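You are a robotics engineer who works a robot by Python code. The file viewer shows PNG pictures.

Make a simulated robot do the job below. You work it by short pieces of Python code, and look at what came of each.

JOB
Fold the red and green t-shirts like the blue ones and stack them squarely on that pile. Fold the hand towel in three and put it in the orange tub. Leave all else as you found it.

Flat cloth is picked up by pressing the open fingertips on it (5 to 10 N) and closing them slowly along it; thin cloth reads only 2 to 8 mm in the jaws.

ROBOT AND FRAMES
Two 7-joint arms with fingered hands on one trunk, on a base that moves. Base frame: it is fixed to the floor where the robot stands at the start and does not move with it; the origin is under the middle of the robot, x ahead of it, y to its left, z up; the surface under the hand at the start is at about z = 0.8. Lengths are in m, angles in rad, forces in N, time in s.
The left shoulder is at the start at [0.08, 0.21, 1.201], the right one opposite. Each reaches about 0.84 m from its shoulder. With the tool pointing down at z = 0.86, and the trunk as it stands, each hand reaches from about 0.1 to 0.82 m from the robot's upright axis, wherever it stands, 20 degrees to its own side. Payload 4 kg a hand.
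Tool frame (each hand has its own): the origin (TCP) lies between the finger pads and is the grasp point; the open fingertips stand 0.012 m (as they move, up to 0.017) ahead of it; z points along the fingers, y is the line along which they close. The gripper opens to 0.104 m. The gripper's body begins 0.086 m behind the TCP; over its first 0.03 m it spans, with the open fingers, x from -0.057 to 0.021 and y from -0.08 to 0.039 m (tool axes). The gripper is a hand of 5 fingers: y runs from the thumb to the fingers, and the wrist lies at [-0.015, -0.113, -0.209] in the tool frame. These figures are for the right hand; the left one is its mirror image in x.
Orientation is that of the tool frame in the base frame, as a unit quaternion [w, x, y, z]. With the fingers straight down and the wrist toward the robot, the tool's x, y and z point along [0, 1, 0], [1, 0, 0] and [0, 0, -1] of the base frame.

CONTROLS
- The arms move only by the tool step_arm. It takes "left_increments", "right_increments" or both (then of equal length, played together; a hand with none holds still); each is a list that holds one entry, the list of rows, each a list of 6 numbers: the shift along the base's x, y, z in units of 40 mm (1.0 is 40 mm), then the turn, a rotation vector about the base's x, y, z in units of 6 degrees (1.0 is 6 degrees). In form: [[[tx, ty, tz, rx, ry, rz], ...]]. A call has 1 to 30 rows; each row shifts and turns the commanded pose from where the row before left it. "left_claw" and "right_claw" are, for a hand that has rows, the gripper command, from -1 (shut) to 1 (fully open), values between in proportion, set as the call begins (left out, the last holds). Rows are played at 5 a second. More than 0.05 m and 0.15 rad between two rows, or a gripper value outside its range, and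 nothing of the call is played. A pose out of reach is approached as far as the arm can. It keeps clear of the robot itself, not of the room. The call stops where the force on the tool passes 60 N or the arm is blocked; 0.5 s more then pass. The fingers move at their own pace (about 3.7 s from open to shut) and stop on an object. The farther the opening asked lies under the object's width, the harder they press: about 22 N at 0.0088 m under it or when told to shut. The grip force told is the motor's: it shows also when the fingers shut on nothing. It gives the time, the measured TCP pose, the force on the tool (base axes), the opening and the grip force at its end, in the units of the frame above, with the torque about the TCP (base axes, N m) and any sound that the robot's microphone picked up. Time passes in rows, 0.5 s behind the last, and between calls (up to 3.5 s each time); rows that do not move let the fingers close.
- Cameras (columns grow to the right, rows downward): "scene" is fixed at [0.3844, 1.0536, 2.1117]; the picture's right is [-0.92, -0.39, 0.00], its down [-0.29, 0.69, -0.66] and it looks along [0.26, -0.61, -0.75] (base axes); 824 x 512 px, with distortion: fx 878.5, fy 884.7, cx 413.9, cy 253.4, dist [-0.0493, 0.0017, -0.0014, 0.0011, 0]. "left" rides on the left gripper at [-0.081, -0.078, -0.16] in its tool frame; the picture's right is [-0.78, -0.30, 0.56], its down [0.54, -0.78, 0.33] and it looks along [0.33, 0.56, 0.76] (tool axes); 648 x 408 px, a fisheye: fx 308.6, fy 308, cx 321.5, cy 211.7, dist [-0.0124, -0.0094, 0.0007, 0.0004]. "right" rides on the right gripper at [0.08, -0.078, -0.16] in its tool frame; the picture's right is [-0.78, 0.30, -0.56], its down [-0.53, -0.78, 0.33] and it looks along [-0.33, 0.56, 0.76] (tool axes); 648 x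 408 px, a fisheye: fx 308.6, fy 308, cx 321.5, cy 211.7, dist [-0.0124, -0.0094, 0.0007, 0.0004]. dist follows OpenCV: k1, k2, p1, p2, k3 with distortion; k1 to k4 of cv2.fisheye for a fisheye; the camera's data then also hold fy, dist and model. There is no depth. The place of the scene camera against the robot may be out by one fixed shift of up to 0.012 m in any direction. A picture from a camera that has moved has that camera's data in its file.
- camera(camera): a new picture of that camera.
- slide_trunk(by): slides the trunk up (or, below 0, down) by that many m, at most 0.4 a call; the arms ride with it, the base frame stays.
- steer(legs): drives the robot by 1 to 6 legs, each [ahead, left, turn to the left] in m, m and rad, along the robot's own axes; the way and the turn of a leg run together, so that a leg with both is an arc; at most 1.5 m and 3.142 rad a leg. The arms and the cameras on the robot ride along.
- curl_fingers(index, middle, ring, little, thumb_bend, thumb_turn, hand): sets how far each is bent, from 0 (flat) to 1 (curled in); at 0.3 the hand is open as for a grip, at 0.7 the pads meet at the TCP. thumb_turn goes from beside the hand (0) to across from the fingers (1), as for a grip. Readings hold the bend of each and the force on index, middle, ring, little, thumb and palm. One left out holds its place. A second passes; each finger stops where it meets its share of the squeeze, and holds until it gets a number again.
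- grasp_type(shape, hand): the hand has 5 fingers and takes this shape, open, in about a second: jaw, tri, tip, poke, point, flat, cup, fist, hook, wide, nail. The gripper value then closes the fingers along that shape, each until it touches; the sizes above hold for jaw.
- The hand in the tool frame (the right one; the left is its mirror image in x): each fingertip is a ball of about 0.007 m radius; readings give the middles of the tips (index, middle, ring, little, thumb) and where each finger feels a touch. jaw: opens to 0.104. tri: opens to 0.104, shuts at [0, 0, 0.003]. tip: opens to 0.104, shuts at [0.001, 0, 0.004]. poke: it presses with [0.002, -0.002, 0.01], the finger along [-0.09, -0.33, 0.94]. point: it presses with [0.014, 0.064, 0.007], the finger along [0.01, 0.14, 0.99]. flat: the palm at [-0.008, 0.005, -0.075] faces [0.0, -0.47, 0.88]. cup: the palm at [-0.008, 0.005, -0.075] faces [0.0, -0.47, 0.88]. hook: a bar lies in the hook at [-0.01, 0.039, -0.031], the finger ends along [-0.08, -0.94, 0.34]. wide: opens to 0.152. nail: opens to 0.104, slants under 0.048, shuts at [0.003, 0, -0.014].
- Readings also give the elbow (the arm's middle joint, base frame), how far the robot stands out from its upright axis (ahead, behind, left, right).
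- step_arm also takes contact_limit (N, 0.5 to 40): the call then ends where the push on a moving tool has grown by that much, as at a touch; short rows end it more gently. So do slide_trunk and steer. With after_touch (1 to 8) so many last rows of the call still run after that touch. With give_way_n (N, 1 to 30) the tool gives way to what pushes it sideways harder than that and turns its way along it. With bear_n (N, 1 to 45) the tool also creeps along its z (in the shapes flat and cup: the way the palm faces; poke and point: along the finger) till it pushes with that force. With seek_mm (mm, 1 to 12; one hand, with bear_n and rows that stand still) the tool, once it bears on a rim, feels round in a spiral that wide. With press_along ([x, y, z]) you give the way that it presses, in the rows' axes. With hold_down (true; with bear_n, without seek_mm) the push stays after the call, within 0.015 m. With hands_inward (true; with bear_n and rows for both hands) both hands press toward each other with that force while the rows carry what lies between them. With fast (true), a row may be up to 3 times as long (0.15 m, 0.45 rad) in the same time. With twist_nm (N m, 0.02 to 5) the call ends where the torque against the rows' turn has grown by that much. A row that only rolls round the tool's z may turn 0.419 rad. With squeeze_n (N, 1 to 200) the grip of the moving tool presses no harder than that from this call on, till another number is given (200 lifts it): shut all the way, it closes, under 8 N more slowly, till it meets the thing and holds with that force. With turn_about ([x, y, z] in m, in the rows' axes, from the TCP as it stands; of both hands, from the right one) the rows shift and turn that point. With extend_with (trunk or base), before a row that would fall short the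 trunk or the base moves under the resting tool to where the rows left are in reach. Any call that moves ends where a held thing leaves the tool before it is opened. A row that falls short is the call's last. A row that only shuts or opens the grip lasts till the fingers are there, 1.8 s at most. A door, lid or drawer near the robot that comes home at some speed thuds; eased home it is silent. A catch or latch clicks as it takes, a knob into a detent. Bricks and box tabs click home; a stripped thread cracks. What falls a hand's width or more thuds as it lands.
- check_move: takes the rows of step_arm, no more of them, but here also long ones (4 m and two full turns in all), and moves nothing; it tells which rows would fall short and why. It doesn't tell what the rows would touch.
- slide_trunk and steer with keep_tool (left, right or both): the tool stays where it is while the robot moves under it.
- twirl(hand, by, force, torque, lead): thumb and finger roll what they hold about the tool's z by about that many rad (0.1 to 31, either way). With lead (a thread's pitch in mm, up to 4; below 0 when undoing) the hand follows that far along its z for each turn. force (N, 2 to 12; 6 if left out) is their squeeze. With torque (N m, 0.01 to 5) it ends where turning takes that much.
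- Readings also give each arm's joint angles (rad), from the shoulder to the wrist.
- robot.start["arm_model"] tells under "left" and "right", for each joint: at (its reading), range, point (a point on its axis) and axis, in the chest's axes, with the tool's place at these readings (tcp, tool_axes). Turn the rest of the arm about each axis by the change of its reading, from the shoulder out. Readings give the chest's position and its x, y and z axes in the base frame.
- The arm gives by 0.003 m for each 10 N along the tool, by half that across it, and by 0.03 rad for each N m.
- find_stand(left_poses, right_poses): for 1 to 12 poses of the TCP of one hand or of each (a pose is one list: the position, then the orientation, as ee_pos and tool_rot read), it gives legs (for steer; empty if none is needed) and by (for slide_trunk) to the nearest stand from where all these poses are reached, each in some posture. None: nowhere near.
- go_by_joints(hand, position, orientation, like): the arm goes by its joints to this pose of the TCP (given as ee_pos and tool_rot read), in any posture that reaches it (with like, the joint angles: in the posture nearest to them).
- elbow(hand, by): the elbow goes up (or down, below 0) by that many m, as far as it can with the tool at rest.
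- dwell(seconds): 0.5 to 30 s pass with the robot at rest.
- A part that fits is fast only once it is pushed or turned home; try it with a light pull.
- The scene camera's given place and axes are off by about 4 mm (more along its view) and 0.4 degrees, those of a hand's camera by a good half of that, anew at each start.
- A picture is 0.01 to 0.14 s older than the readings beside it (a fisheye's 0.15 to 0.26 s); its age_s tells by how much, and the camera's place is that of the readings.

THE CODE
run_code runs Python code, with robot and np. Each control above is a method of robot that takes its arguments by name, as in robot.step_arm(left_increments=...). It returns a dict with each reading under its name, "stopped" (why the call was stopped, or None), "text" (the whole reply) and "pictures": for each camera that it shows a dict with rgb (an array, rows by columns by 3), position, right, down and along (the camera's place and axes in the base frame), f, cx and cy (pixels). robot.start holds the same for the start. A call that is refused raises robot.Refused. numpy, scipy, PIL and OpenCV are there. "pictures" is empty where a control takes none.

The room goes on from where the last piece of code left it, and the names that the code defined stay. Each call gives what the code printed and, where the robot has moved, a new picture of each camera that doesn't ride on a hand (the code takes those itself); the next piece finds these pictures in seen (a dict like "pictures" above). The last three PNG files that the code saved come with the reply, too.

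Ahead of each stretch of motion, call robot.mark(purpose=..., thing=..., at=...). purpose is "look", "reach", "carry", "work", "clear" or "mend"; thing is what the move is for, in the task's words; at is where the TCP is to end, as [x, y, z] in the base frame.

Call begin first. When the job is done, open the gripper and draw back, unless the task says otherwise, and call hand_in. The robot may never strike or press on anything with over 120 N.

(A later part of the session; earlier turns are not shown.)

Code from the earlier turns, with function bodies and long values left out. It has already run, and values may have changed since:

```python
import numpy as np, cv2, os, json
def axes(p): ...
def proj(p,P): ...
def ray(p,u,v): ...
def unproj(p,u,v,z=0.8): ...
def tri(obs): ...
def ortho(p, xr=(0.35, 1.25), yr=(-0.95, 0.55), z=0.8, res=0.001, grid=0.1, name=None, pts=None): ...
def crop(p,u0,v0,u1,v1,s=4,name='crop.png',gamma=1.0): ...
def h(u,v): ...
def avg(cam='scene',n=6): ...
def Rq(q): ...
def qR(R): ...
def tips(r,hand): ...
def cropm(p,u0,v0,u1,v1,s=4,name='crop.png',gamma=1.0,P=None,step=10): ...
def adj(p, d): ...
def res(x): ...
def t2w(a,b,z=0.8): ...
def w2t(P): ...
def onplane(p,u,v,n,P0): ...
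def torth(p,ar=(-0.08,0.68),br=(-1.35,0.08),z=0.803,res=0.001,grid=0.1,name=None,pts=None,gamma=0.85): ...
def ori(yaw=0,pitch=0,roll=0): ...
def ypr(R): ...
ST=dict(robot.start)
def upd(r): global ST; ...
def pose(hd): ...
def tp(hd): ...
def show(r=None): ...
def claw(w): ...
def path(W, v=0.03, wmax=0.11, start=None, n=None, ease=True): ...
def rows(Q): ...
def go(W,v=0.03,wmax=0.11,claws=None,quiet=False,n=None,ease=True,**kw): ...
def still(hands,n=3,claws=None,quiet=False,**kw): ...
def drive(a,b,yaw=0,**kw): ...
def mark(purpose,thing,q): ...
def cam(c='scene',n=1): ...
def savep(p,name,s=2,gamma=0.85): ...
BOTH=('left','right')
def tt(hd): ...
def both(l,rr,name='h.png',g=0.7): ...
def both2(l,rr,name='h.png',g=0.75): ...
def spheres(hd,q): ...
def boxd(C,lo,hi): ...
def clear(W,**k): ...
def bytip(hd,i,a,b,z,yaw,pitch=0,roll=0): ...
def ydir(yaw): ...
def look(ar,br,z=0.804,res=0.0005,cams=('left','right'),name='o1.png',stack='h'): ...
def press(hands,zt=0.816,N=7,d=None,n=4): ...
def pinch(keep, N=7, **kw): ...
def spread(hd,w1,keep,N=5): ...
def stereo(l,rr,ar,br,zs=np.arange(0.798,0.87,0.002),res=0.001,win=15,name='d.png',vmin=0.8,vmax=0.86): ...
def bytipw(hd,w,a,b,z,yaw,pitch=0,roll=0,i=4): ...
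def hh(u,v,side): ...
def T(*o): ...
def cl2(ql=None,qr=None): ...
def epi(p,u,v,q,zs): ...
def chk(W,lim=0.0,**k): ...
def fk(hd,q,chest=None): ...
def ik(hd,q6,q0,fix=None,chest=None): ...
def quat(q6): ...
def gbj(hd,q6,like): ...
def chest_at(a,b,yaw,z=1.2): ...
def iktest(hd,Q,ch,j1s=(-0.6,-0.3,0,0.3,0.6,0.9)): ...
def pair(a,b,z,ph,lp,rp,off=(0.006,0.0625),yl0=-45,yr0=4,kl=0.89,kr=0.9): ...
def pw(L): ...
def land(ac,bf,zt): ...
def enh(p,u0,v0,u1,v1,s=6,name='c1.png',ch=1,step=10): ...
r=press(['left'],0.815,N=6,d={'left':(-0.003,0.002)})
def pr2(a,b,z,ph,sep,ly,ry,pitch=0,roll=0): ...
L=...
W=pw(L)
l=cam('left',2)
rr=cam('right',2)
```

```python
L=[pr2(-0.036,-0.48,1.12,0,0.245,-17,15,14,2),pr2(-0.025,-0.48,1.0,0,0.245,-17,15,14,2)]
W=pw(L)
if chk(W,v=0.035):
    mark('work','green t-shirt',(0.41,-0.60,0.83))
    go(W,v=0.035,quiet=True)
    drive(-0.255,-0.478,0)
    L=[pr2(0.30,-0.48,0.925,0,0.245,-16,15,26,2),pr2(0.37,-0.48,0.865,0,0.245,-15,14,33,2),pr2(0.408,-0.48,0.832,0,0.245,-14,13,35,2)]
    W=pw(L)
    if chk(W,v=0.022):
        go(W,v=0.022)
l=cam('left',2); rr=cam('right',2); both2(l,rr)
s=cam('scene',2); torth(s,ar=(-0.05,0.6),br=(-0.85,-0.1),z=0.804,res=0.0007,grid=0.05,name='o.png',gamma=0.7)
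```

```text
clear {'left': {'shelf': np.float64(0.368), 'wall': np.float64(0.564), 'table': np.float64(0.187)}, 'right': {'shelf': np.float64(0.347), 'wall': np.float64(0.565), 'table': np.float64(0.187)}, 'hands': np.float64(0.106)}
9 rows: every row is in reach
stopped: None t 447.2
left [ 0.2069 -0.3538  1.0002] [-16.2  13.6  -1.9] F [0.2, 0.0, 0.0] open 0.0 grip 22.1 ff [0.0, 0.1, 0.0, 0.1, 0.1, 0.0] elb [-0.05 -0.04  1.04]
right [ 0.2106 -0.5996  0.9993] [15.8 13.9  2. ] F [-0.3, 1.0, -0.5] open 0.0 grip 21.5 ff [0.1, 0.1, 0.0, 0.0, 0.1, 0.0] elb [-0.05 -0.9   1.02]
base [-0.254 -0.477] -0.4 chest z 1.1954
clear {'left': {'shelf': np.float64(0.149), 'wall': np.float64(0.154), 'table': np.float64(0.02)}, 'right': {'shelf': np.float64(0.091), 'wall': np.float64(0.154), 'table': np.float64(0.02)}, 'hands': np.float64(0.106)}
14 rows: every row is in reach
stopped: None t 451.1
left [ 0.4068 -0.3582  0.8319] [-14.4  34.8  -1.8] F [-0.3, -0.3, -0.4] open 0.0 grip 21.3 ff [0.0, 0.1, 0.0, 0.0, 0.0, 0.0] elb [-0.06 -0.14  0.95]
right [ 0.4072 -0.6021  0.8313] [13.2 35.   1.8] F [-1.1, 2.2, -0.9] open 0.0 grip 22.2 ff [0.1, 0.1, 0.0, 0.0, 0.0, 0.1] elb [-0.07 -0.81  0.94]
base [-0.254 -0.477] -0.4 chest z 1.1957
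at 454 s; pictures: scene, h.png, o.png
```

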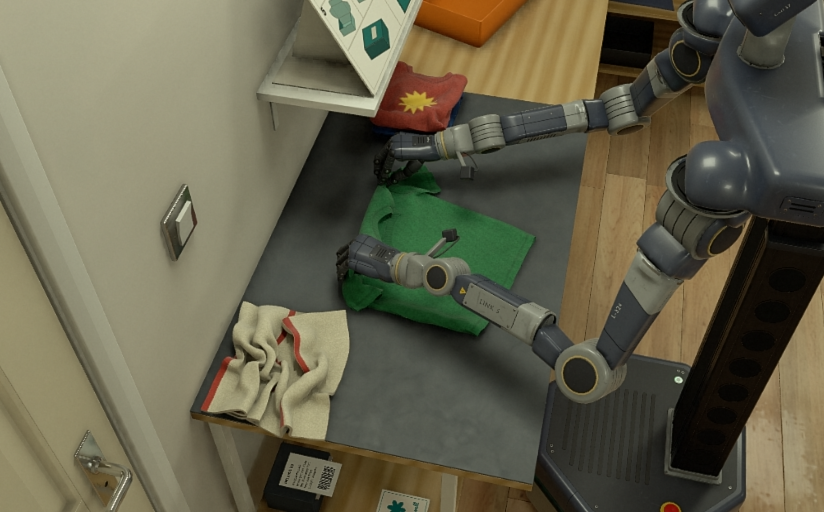

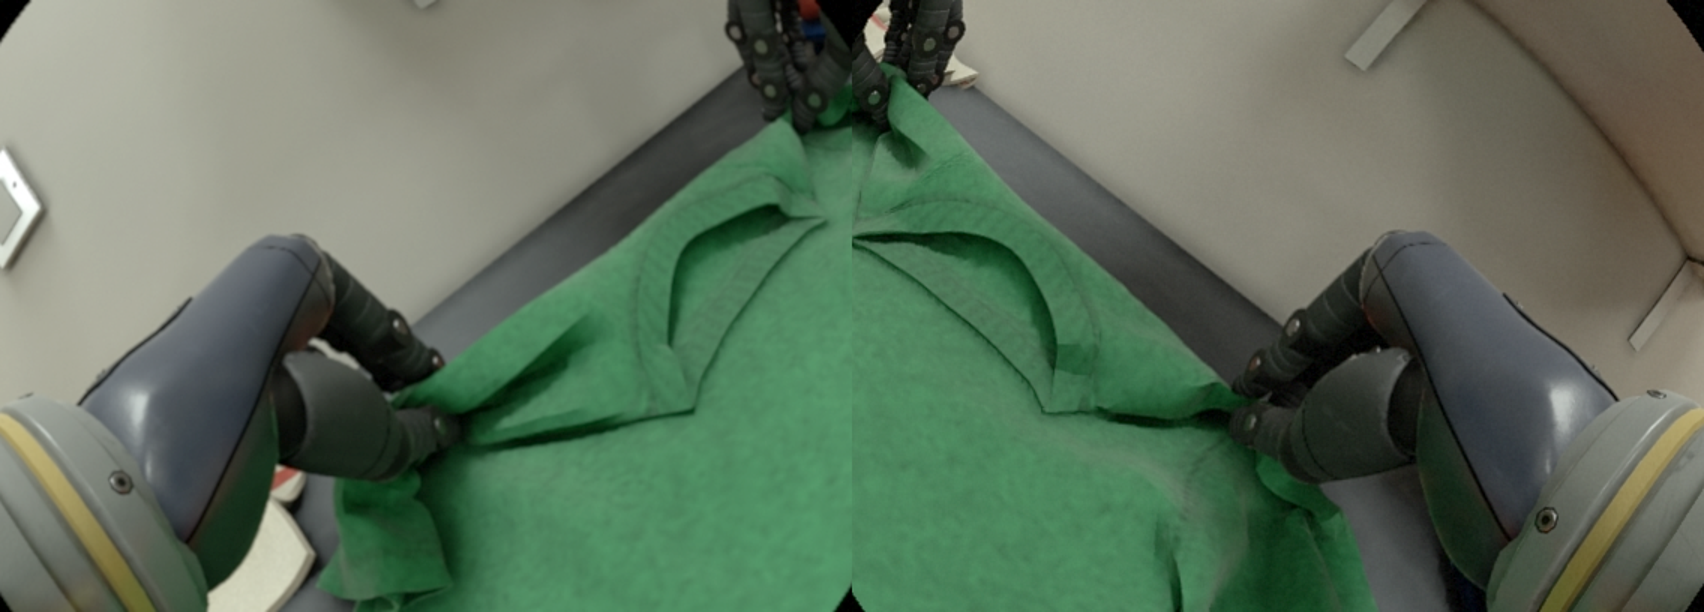

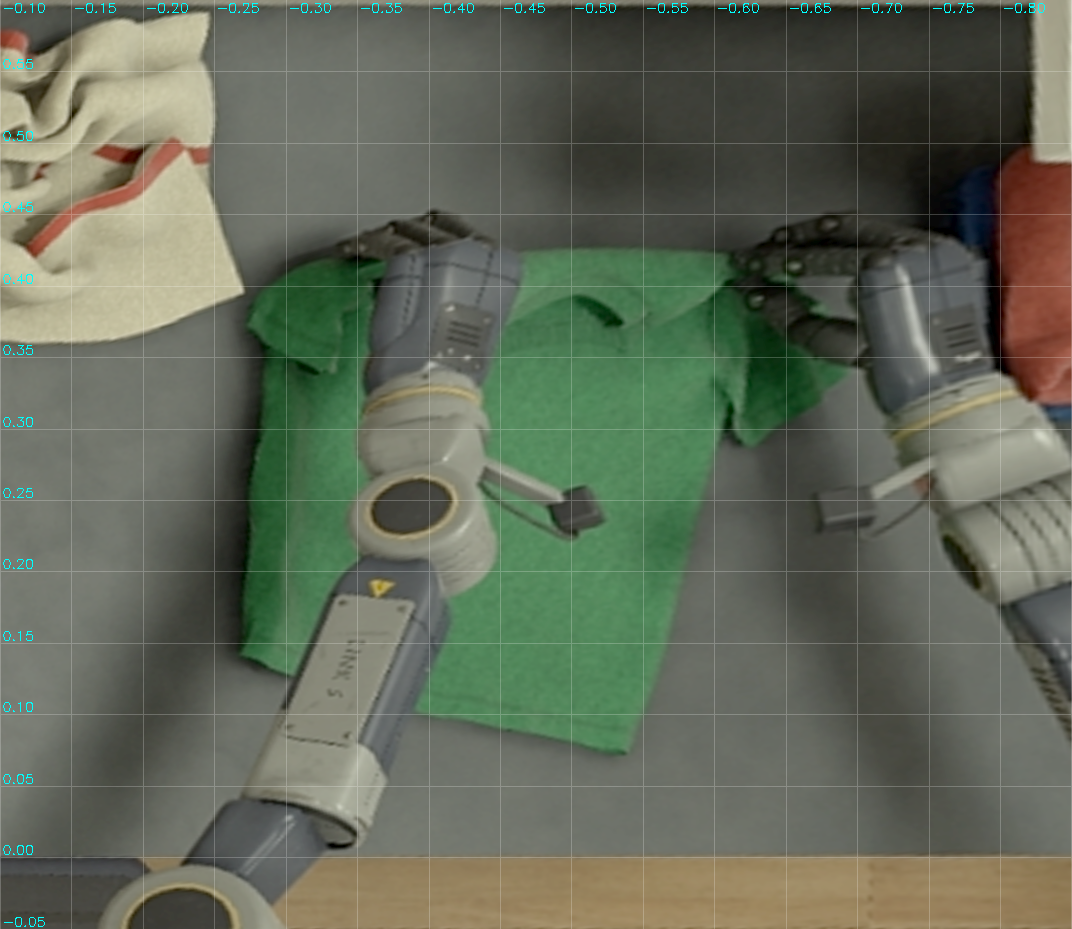

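```python
w=0.04
W1={'left':[bytipw('left',w,0.397,-0.356,0.817,-14,36,-2)],'right':[bytipw('right',w,0.395,-0.606,0.817,13,36,2)]}
W2={'left':[bytipw('left',w,0.44,-0.362,0.816,-14,38,-2),bytipw('left',w,0.482,-0.37,0.817,-14,40,-2)],
    'right':[bytipw('right',w,0.425,-0.608,0.816,11,38,2),bytipw('right',w,0.455,-0.612,0.817,9,40,2)]}
print(W1,W2)
W={h:W1[h]+W2[h] for h in BOTH}
if chk(W,v=0.012):
    mark('work','green t-shirt',W2['right'][-1])
    go(W1,n=5,claws={'left':claw(w),'right':claw(w)},quiet=True)
    go(W2,v=0.012)
l=cam('left',2); rr=cam('right',2); both2(l,rr)
s=cam('scene',2); torth(s,ar=(-0.05,0.6),br=(-0.85,-0.1),z=0.804,res=0.0007,grid=0.05,name='o.png',gamma=0.7)
```

```text
{'left': [(np.float64(0.416510009350499), np.float64(-0.36075648797593457), np.float64(0.8352957743011393), -14, 36, -2)], 'right': [(np.float64(0.414590050042946), np.float64(-0.6015847330730029), np.float64(0.8352957743011393), 13, 36, 2)]} {'left': [(np.float64(0.4588785930689905), np.float64(-0.36659905821550337), np.float64(0.8349854519900336), -14, 38, -2), (np.float64(0.5002242069891629), np.float64(-0.3744359014411316), np.float64(0.8366519988301627), -14, 40, -2)], 'right': [(np.float64(0.44409341672283237), np.float64(-0.6043952738547298), np.float64(0.8349854519900336), 11, 38, 2), (np.float64(0.4735414726643878), np.float64(-0.6091693227992149), np.float64(0.8366519988301627), 9, 40, 2)]}
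clear {'left': {'shelf': np.float64(0.173), 'wall': np.float64(0.067), 'table': np.float64(0.02)}, 'right': {'shelf': np.float64(0.142), 'wall': np.float64(0.095), 'table': np.float64(0.02)}, 'hands': np.float64(0.098)}
10 rows: every row is in reach
stopped: None t 461.3
left [ 0.4999 -0.3749  0.8364] [-13.9  39.6  -2.3] F [0.0, -1.0, -1.2] open 0.0409 grip 0.0 ff [0.0, 0.0, 0.1, 0.1, 0.1, 0.0] elb [ 0.01 -0.2   0.97]
right [ 0.4733 -0.6089  0.8358] [ 8.7 40.   2.4] F [0.0, -0.6, 0.1] open 0.0397 grip 0.1 ff [0.1, 0.0, 0.0, 0.1, 0.0, 0.1] elb [-0.03 -0.76  0.94]
base [-0.254 -0.477] -0.4 chest z 1.1957
at 461 s; pictures: scene, h.png, o.png
```

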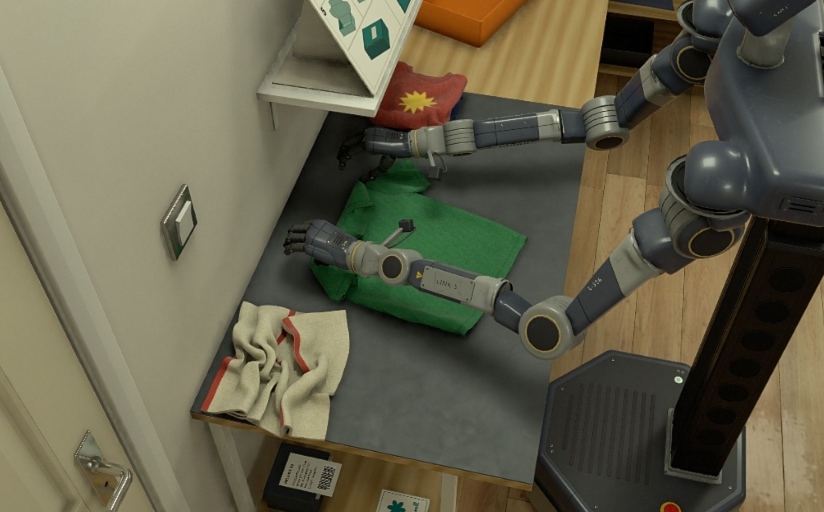

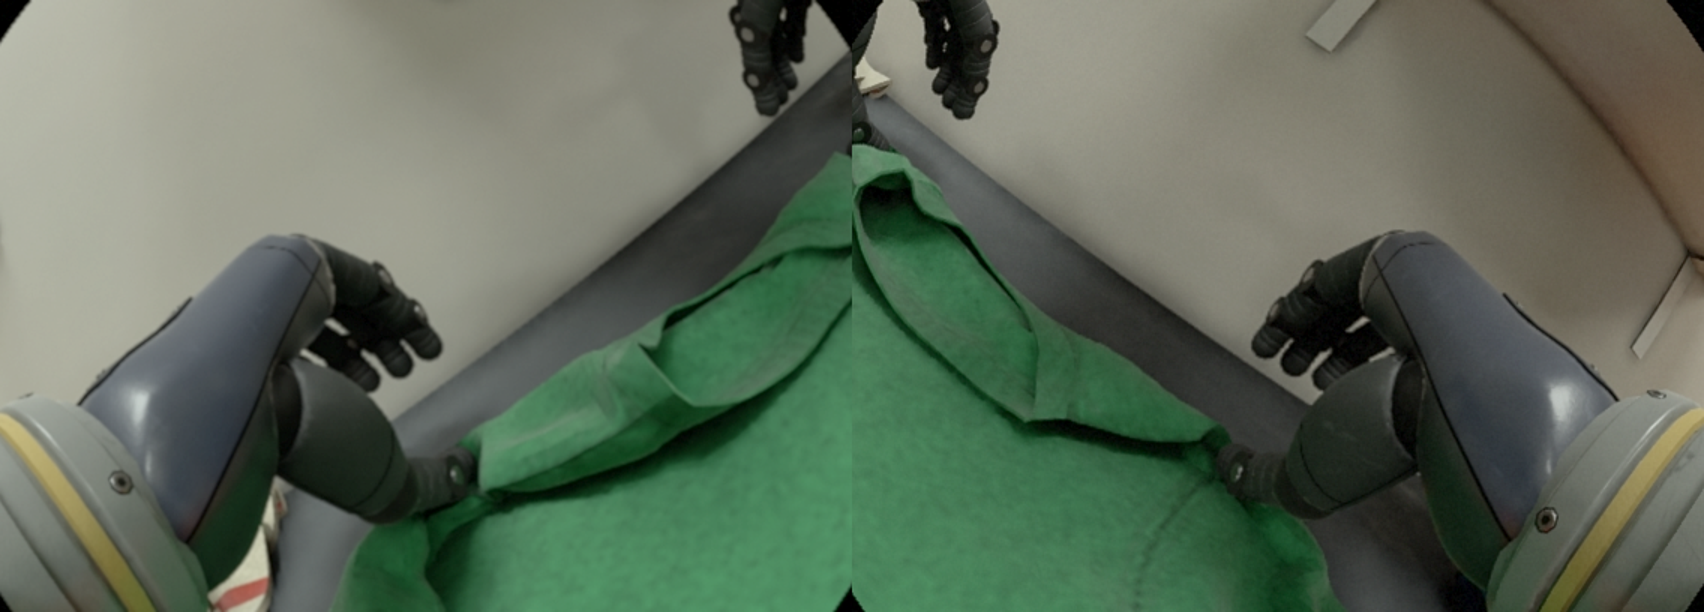

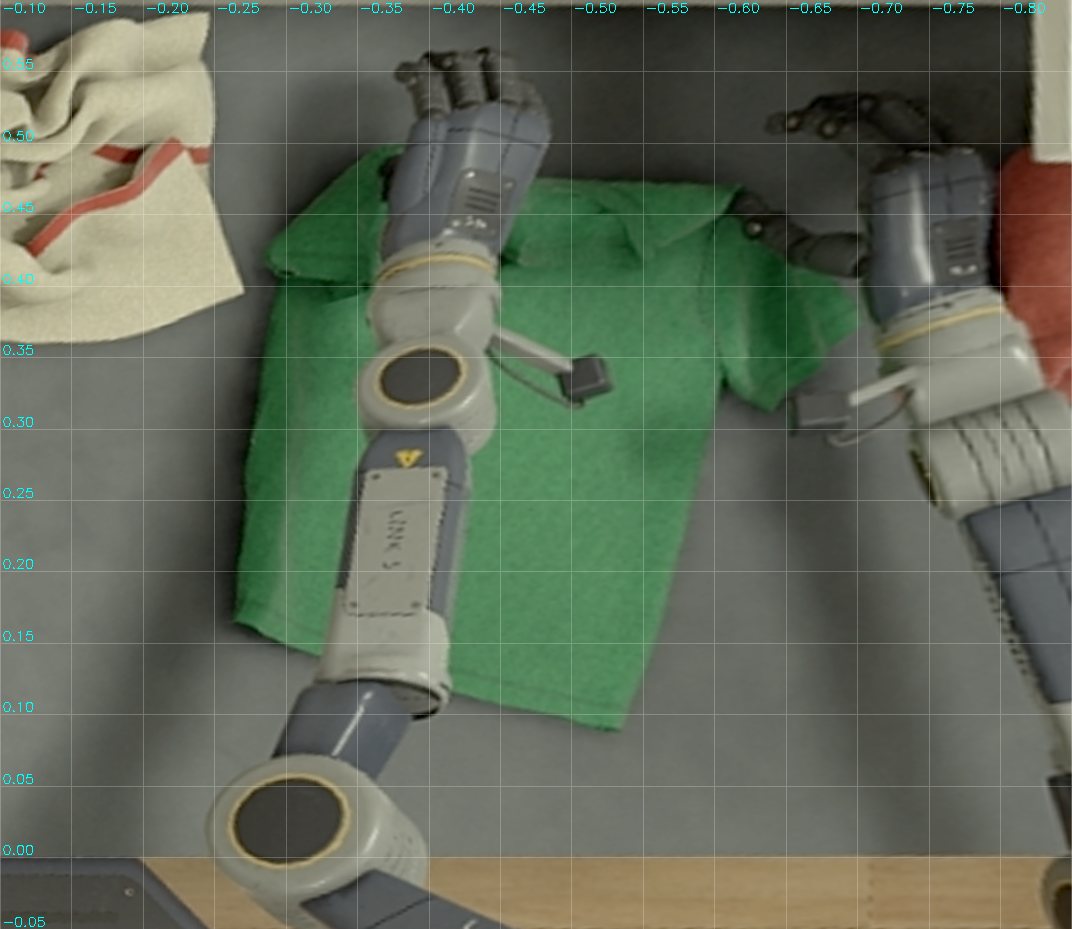

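```python
l=cam('left',3); rr=cam('right',3); s=cam('scene',3)
enh(l,250,90,648,408,3,'c1.png',step=20)
enh(rr,0,70,400,408,3,'c2.png',step=20)
enh(s,295,150,540,345,5,'c3.png')
```

```text
at 461 s; pictures: c1.png, c2.png, c3.png
```

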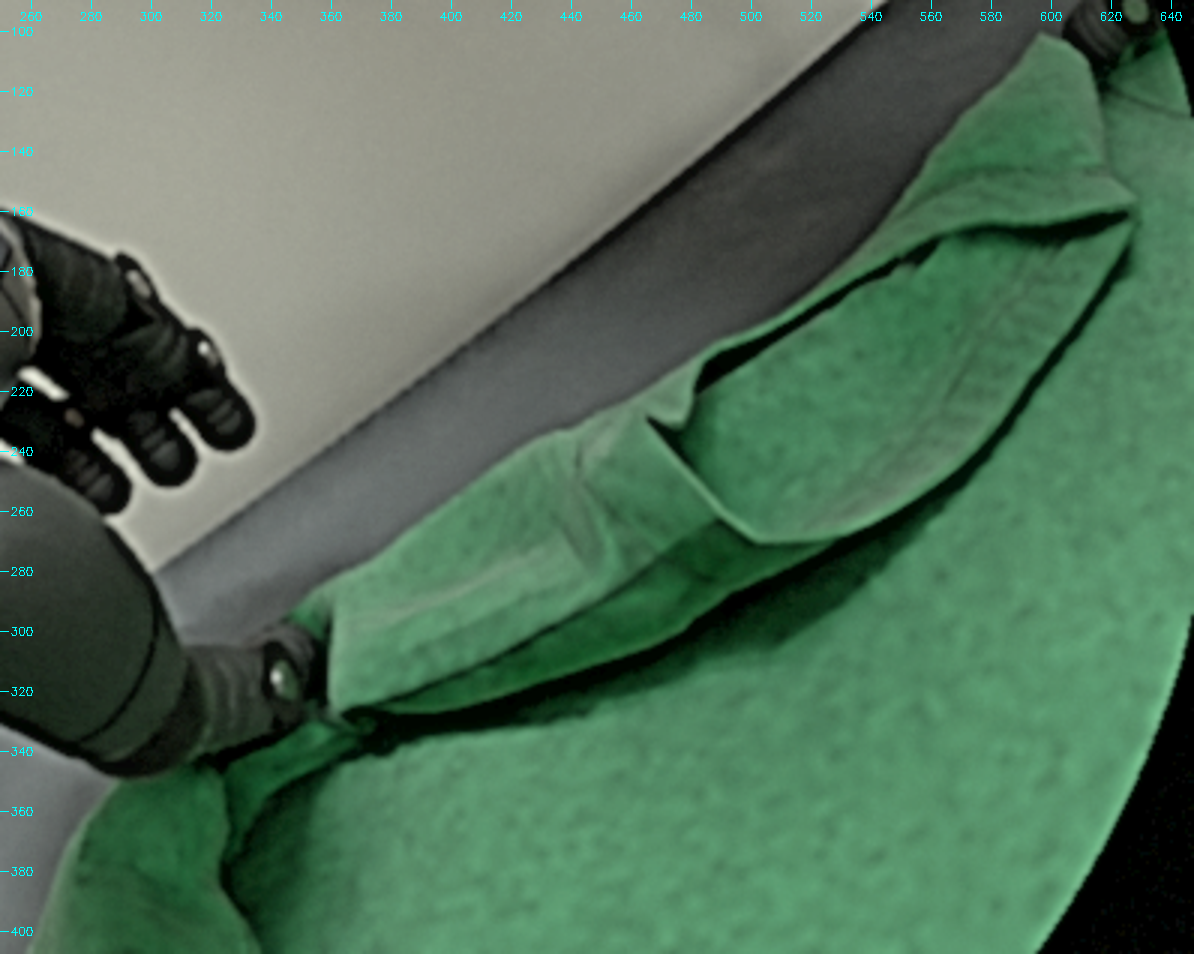

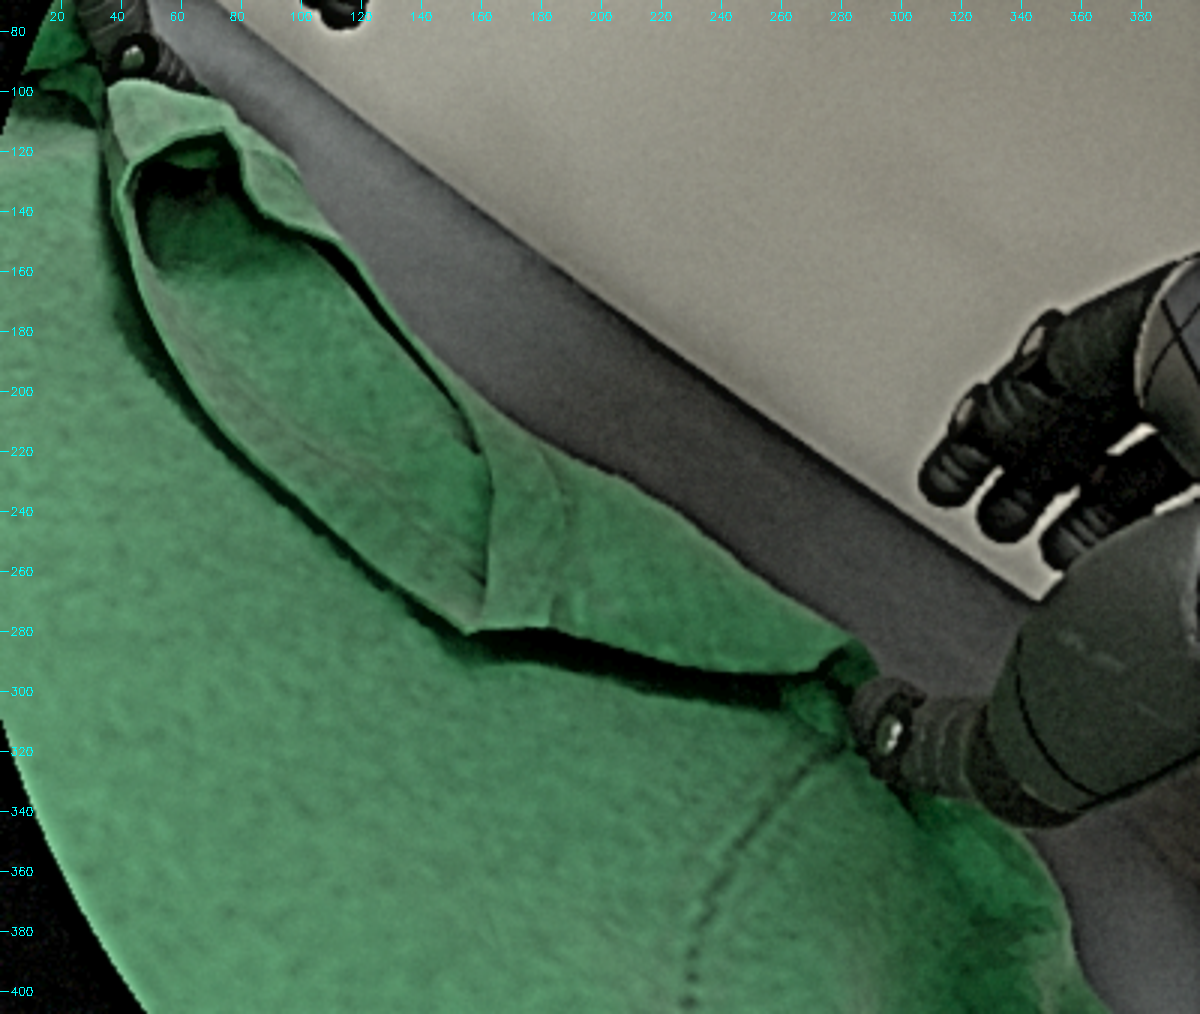

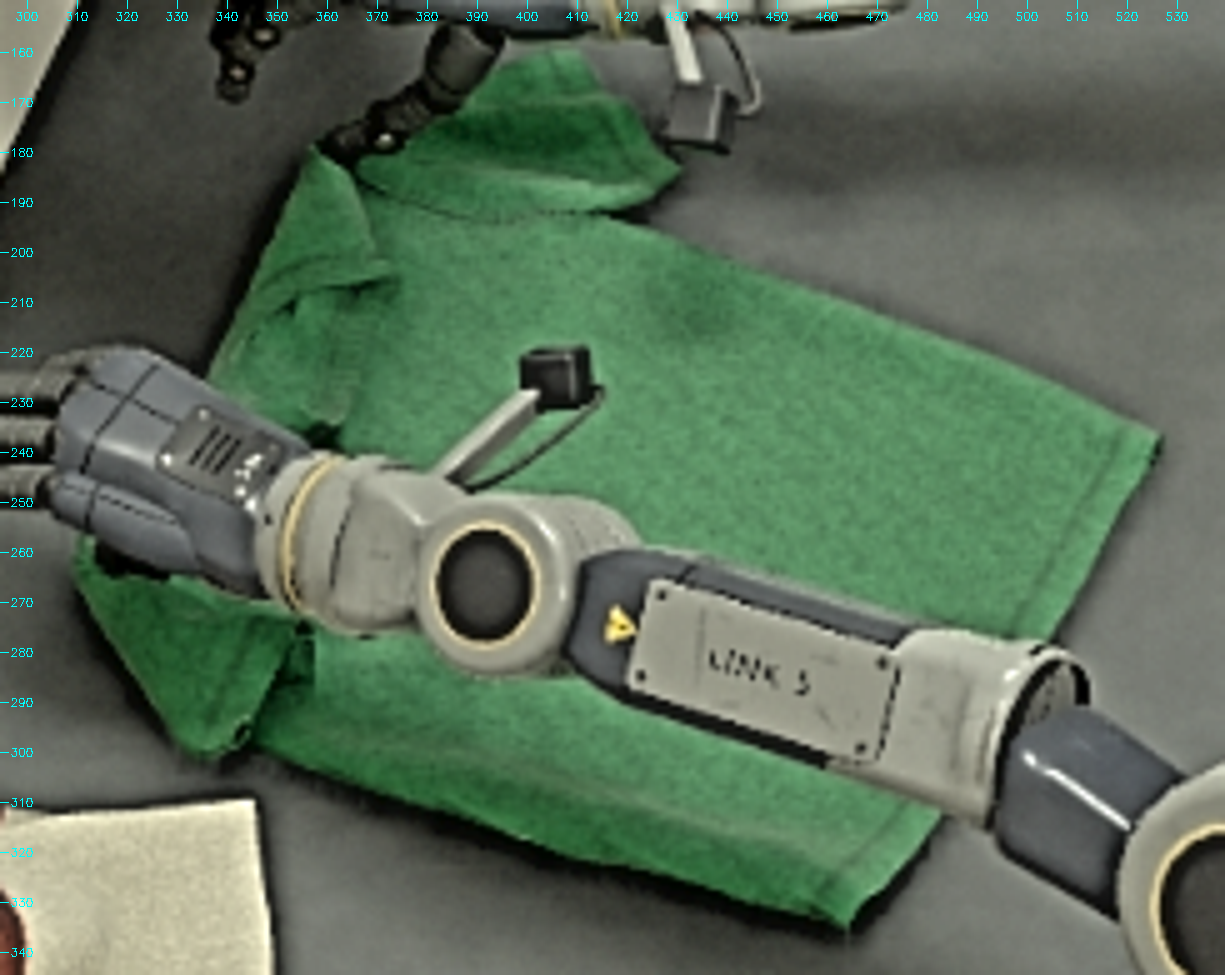

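```python
print('R neck',T((l,627,161),(rr,156,280)),T((rr,156,280),(s,374,206)))
print('L neck',T((l,500,270),(rr,41,133)))
print('L shoulder corner',T((l,362,326),(rr,37,99)))
print('cuff',w2t(unproj(s,354,274,0.82)).round(3),w2t(unproj(s,340,300,0.81)).round(3),w2t(unproj(s,358,285,0.81)).round(3))
for ql,qr in [((0.385,-0.415,0.82,-80,0,0),(0.185,-0.47,0.812,60,0,0)),((0.385,-0.415,0.82,-80,0,10),(0.185,-0.47,0.812,60,0,0)),((0.385,-0.415,0.82,-80,0,10),(0.18,-0.47,0.812,70,0,0)),((0.385,-0.415,0.82,-80,0,15),(0.17,-0.46,0.812,75,0,0))]:
    print(ql,qr,cl2(ql,qr))
ch=chest_at(-0.254,-0.477,0)
iktest('left',[(0.385,-0.415,0.82,-80,0,10),(0.46,-0.36,0.82,-65,0,18)],ch)
iktest('right',[(0.18,-0.47,0.812,65,0,0),(0.115,-0.52,0.812,78,0,0)],ch)
```

```text
R neck (array([ 0.4071, -0.5378,  0.8146]), [0.0005, 0.0005]) (array([ 0.41  , -0.5375,  0.8124]), [0.0008, 0.0008])
L neck (array([ 0.4103, -0.4379,  0.83  ]), [0.0012, 0.0012])
L shoulder corner (array([ 0.45  , -0.3751,  0.8196]), [0.0009, 0.0009])
cuff [ 0.399 -0.345  0.82 ] [ 0.41  -0.286  0.81 ] [ 0.386 -0.329  0.81 ]
(0.385, -0.415, 0.82, -80, 0, 0) (0.185, -0.47, 0.812, 60, 0, 0) [0.124 0.15  0.185 0.345 0.099 4.    3.   ]
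(0.385, -0.415, 0.82, -80, 0, 10) (0.185, -0.47, 0.812, 60, 0, 0) [0.122 0.16  0.185 0.345 0.075 4.    3.   ]
(0.385, -0.415, 0.82, -80, 0, 10) (0.18, -0.47, 0.812, 70, 0, 0) [0.122 0.16  0.171 0.352 0.074 4.    3.   ]
(0.385, -0.415, 0.82, -80, 0, 15) (0.17, -0.46, 0.812, 75, 0, 0) [0.124 0.164 0.172 0.364 0.058 4.    3.   ]
left (0.385, -0.415, 0.82, -80, 0, 10) [-0.3, 0, 0.3] [ 0.3   1.11 -1.28  0.74  1.59 -0.97 -1.24] [ 0.08 -0.17  1.06]
left (0.46, -0.36, 0.82, -65, 0, 18) [-0.3, 0] [-0.3   1.15  1.26  0.56 -0.41 -1.05 -1.73] [ 0.08 -0.37  1.07]
right (0.18, -0.47, 0.812, 65, 0, 0) [-0.6, -0.3, 0, 0.3, 0.6] [ 0.6   0.56 -1.3   1.64  0.78 -1.17 -0.38] [-0.05 -0.79  0.94]
right (0.115, -0.52, 0.812, 78, 0, 0) [-0.6, -0.3, 0, 0.3, 0.6, 0.9] [ 0.9   0.22 -1.23  1.83  0.74 -1.5  -0.89] [-0.15 -0.75  0.91]
at 461 s; pictures: none, as the robot has not moved
```

```python
W={'left':[(0.492,-0.374,0.885,-18,36,0),(0.41,-0.385,0.895,-48,16,6),(0.355,-0.402,0.862,-72,2,12),(0.352,-0.403,0.821,-76,0,13)],
   'right':[(0.462,-0.606,0.885,12,36,2),(0.31,-0.54,0.90,38,16,1),(0.19,-0.458,0.862,58,2,0),(0.18,-0.452,0.826,60,0,0)]}
if chk(W,v=0.035):
    mark('reach','green t-shirt',W['right'][-1])
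    go(W,v=0.035,claws={'left':claw(0.07),'right':claw(0.07)},quiet=True)
    r=press(['right'],0.813,N=4,n=3); show(r)
print(tt('left').round(3),tt('right').round(3),ST['right_joint angles'])
l=cam('left',2); rr=cam('right',2); both2(l,rr)
s=cam('scene',2); torth(s,ar=(-0.05,0.6),br=(-0.85,-0.1),z=0.804,res=0.0007,grid=0.05,name='o.png',gamma=0.7)
```

```text
clear {'left': {'shelf': np.float64(0.106), 'wall': np.float64(0.067), 'table': np.float64(0.01)}, 'right': {'shelf': np.float64(0.072), 'wall': np.float64(0.095), 'table': np.float64(0.011)}, 'hands': np.float64(0.04)}
15 rows: every row is in reach
stopped: None t 466.3
left [ 0.3514 -0.4028  0.8215] [-75.9   0.3  13.1] F [-0.2, -1.4, -1.5] open 0.0676 grip 0.0 ff [0.0, 0.0, 0.0, 0.1, 0.0, 0.1] elb [ 0.11 -0.18  1.24]
right [ 0.1804 -0.4524  0.8129] [59.9  0.4 -0.4] F [-3.0, -1.3, 5.5] open 0.0707 grip 0.0 ff [0.1, 0.0, 0.0, 0.0, 0.1, 0.1] elb [ 0.07 -0.84  1.11]
base [-0.254 -0.477] -0.4 chest z 1.1956
[[ 0.356 -0.445  0.816]
 [ 0.373 -0.44   0.82 ]
 [ 0.389 -0.438  0.828]
 [ 0.4   -0.436  0.844]
 [ 0.342 -0.361  0.818]] [[ 0.197 -0.413  0.81 ]
 [ 0.211 -0.421  0.809]
 [ 0.226 -0.43   0.814]
 [ 0.24  -0.436  0.827]
 [ 0.158 -0.49   0.809]] [0.48, 1.264, -1.946, 1.665, 0.937, -0.627, 0.421]
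at 466 s; pictures: scene, h.png, o.png
```

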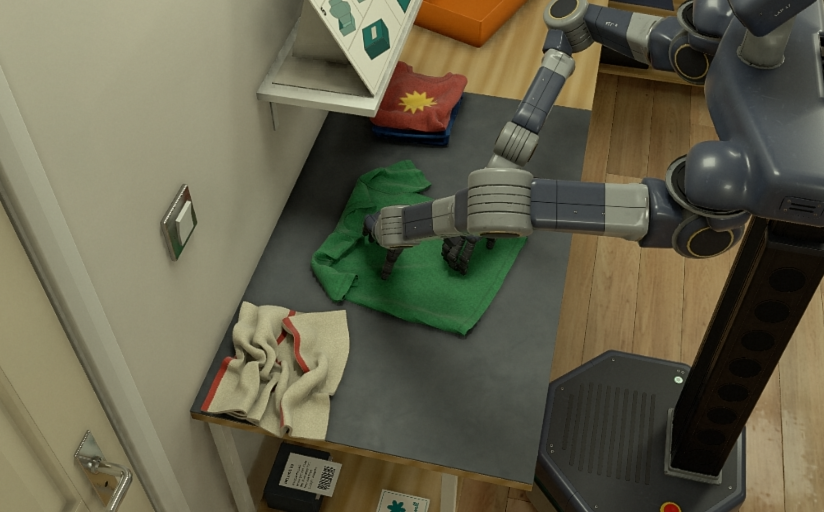

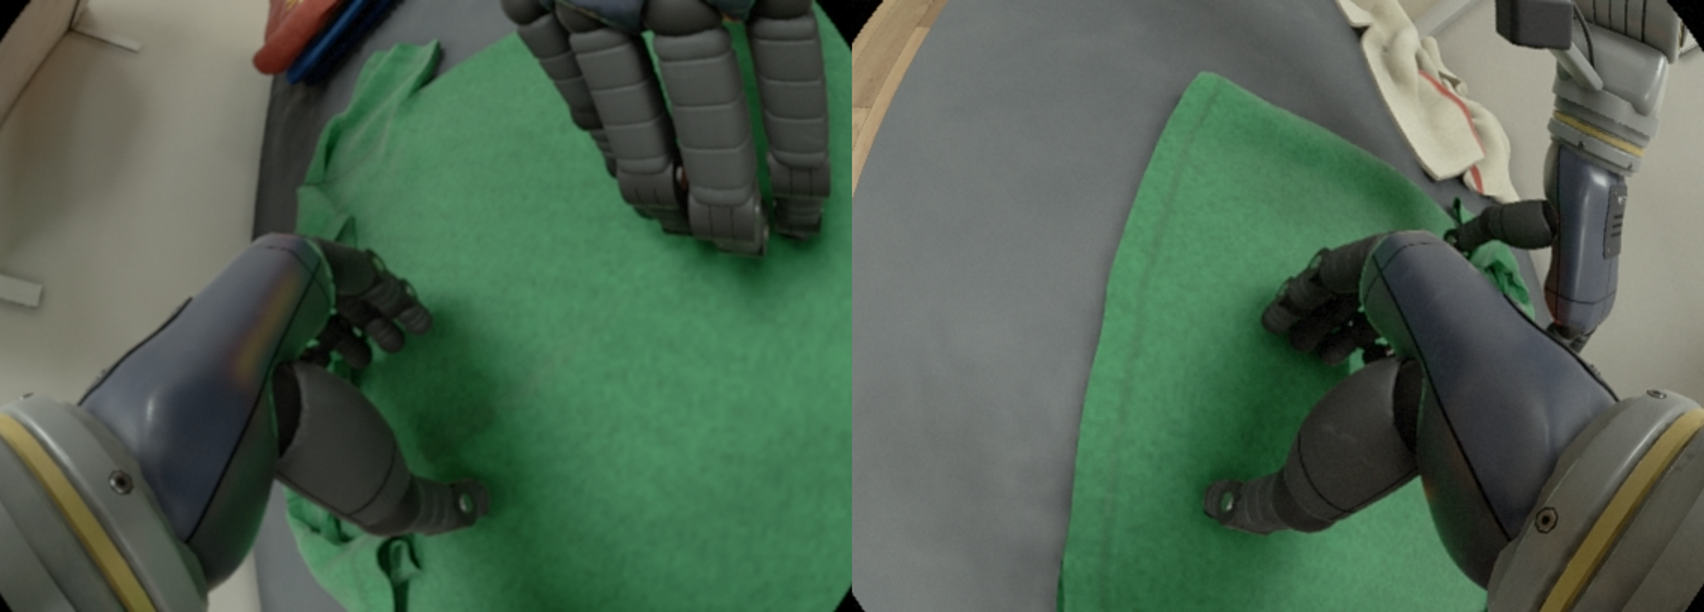

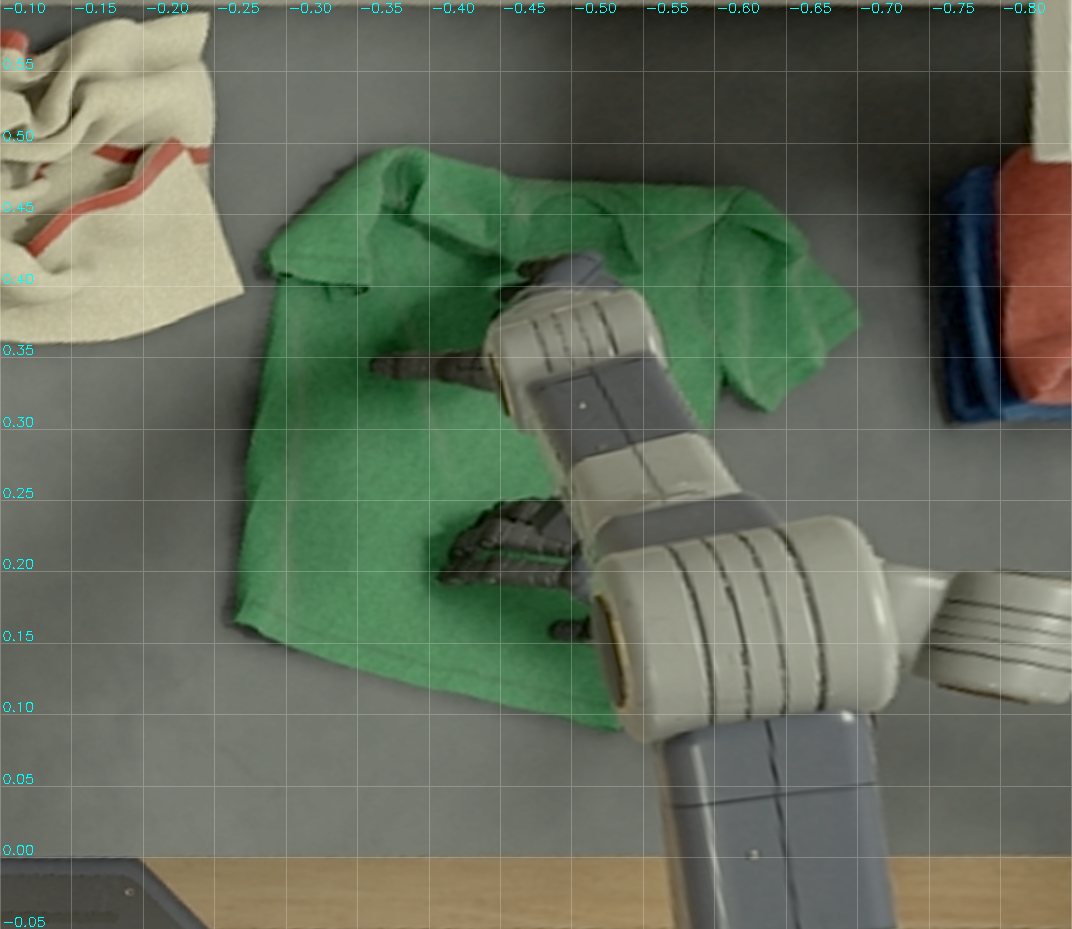

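```python
z=tp('right')[2]
W={'left':[(0.375,-0.401,0.818,-74,0,13),(0.41,-0.39,0.8175,-70,0,15),(0.44,-0.378,0.8175,-66,0,16)],
   'right':[(0.158,-0.474,z,65,0,0),(0.136,-0.496,z,70,0,0),(0.114,-0.518,z,75,0,0)]}
if chk(W,v=0.009):
    mark('work','green t-shirt',W['left'][-1])
    go(W,v=0.009)
l=cam('left',2); rr=cam('right',2); both2(l,rr)
s=cam('scene',2); torth(s,ar=(-0.05,0.6),br=(-0.85,-0.1),z=0.804,res=0.0007,grid=0.05,name='o.png',gamma=0.7)
```

```text
clear {'left': {'shelf': np.float64(0.135), 'wall': np.float64(0.105), 'table': np.float64(0.007)}, 'right': {'shelf': np.float64(0.191), 'wall': np.float64(0.35), 'table': np.float64(-0.002)}, 'hands': np.float64(0.047)}
13 rows: every row is in reach
stopped: None t 469.3
left [ 0.4403 -0.3775  0.8175] [-66.3   0.   16.1] F [0.9, -1.2, -0.5] open 0.0676 grip 0.0 ff [0.0, 0.1, 0.0, 0.1, 0.0, 0.0] elb [ 0.12 -0.19  1.18]
right [ 0.1144 -0.5187  0.8132] [75.   0.3  0.2] F [0.5, 0.8, 3.2] open 0.0707 grip 0.1 ff [0.0, 0.0, 0.0, 0.0, 0.0, 0.0] elb [ 0.04 -0.89  1.16]
base [-0.254 -0.477] -0.4 chest z 1.1973
at 470 s; pictures: scene, h.png, o.png
```

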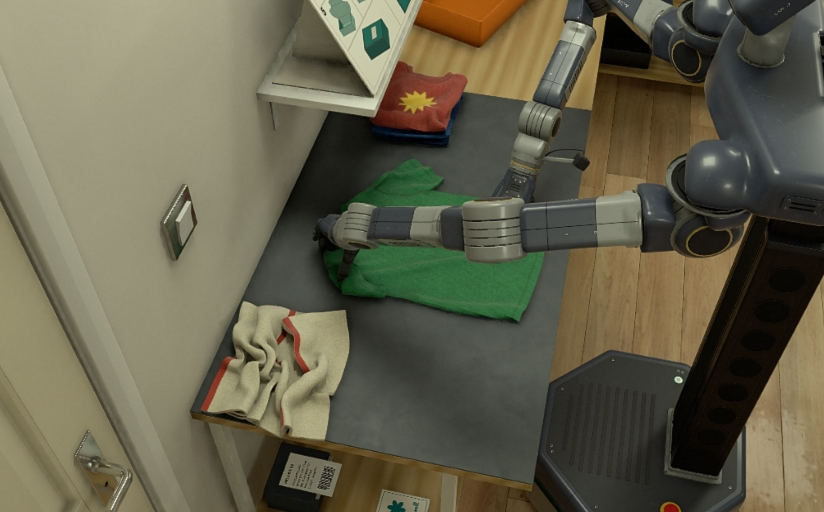

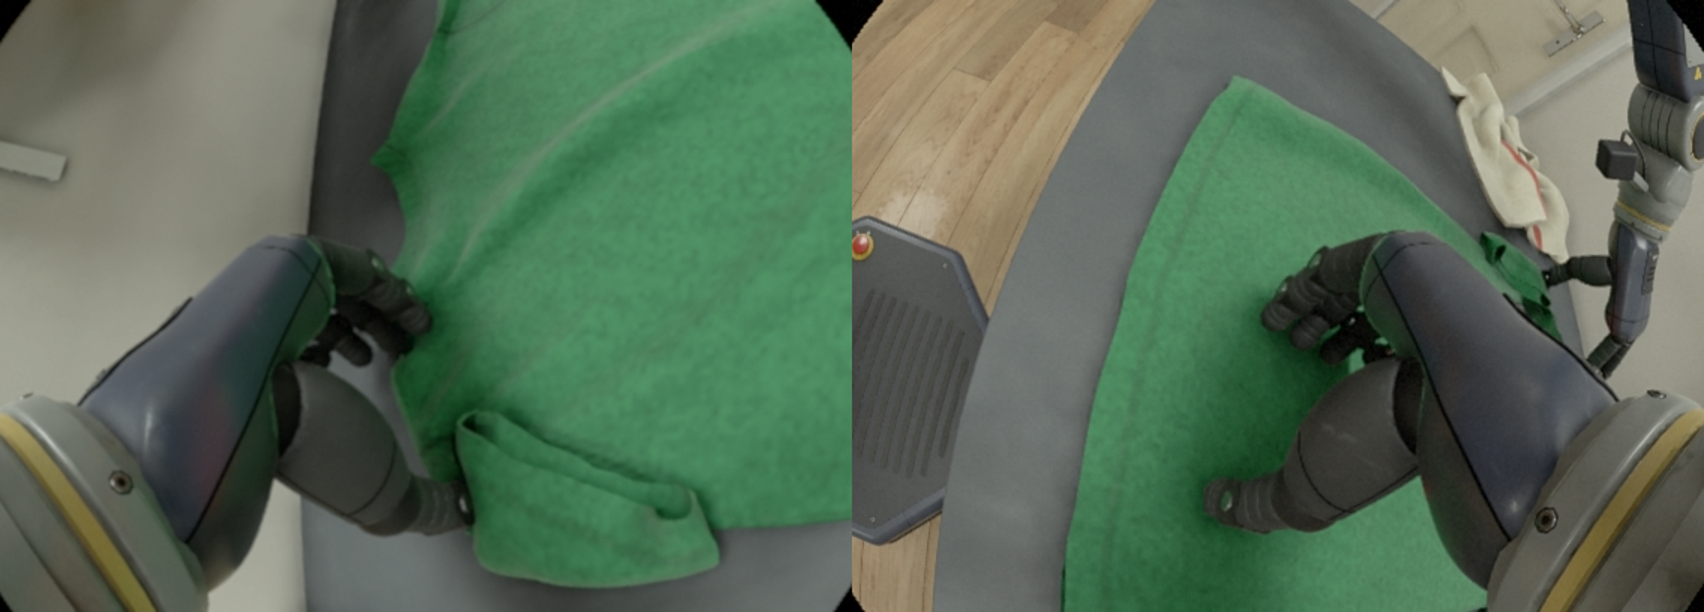

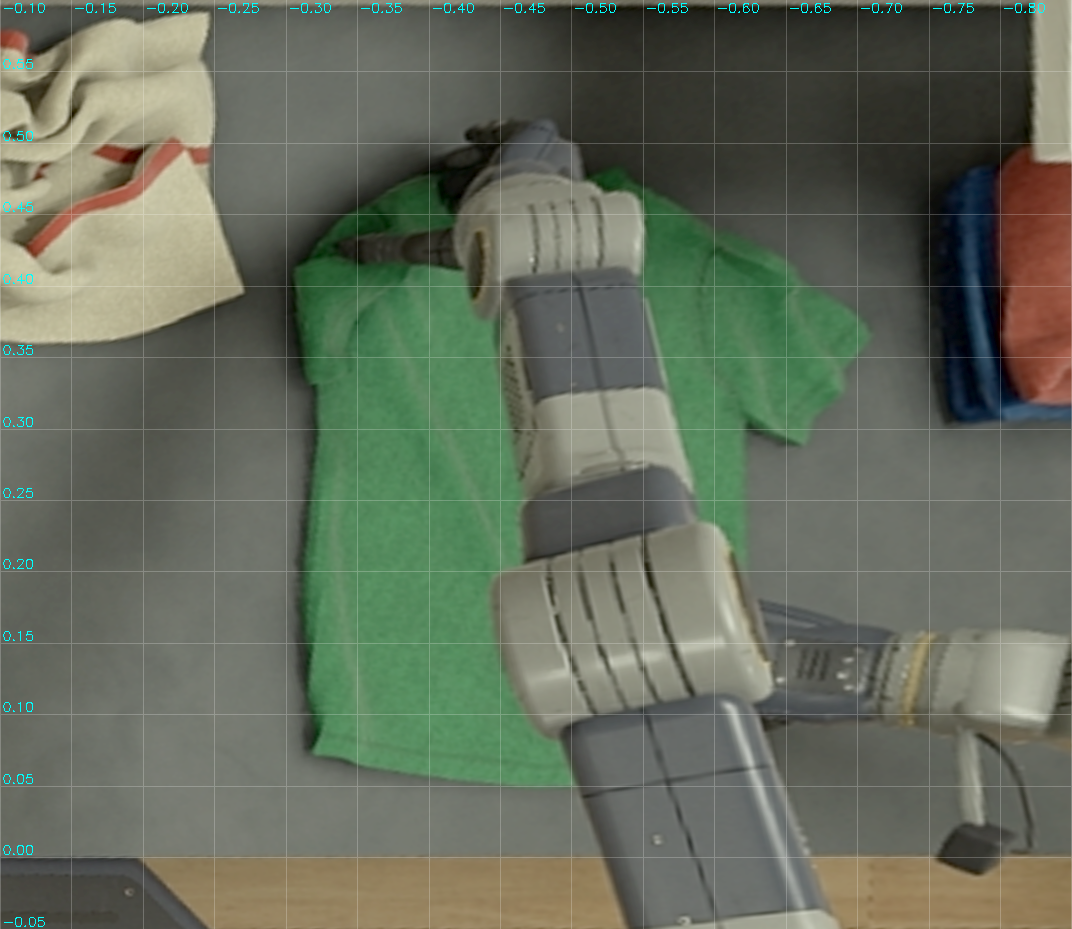

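```python
l=cam('left',3); rr=cam('right',3); s=cam('scene',3)
enh(l,310,230,550,408,5,'c1.png')
enh(rr,420,130,560,260,7,'c2.png')
enh(s,310,230,420,320,10,'c3.png')
```

```text
at 470 s; pictures: c1.png, c2.png, c3.png
```

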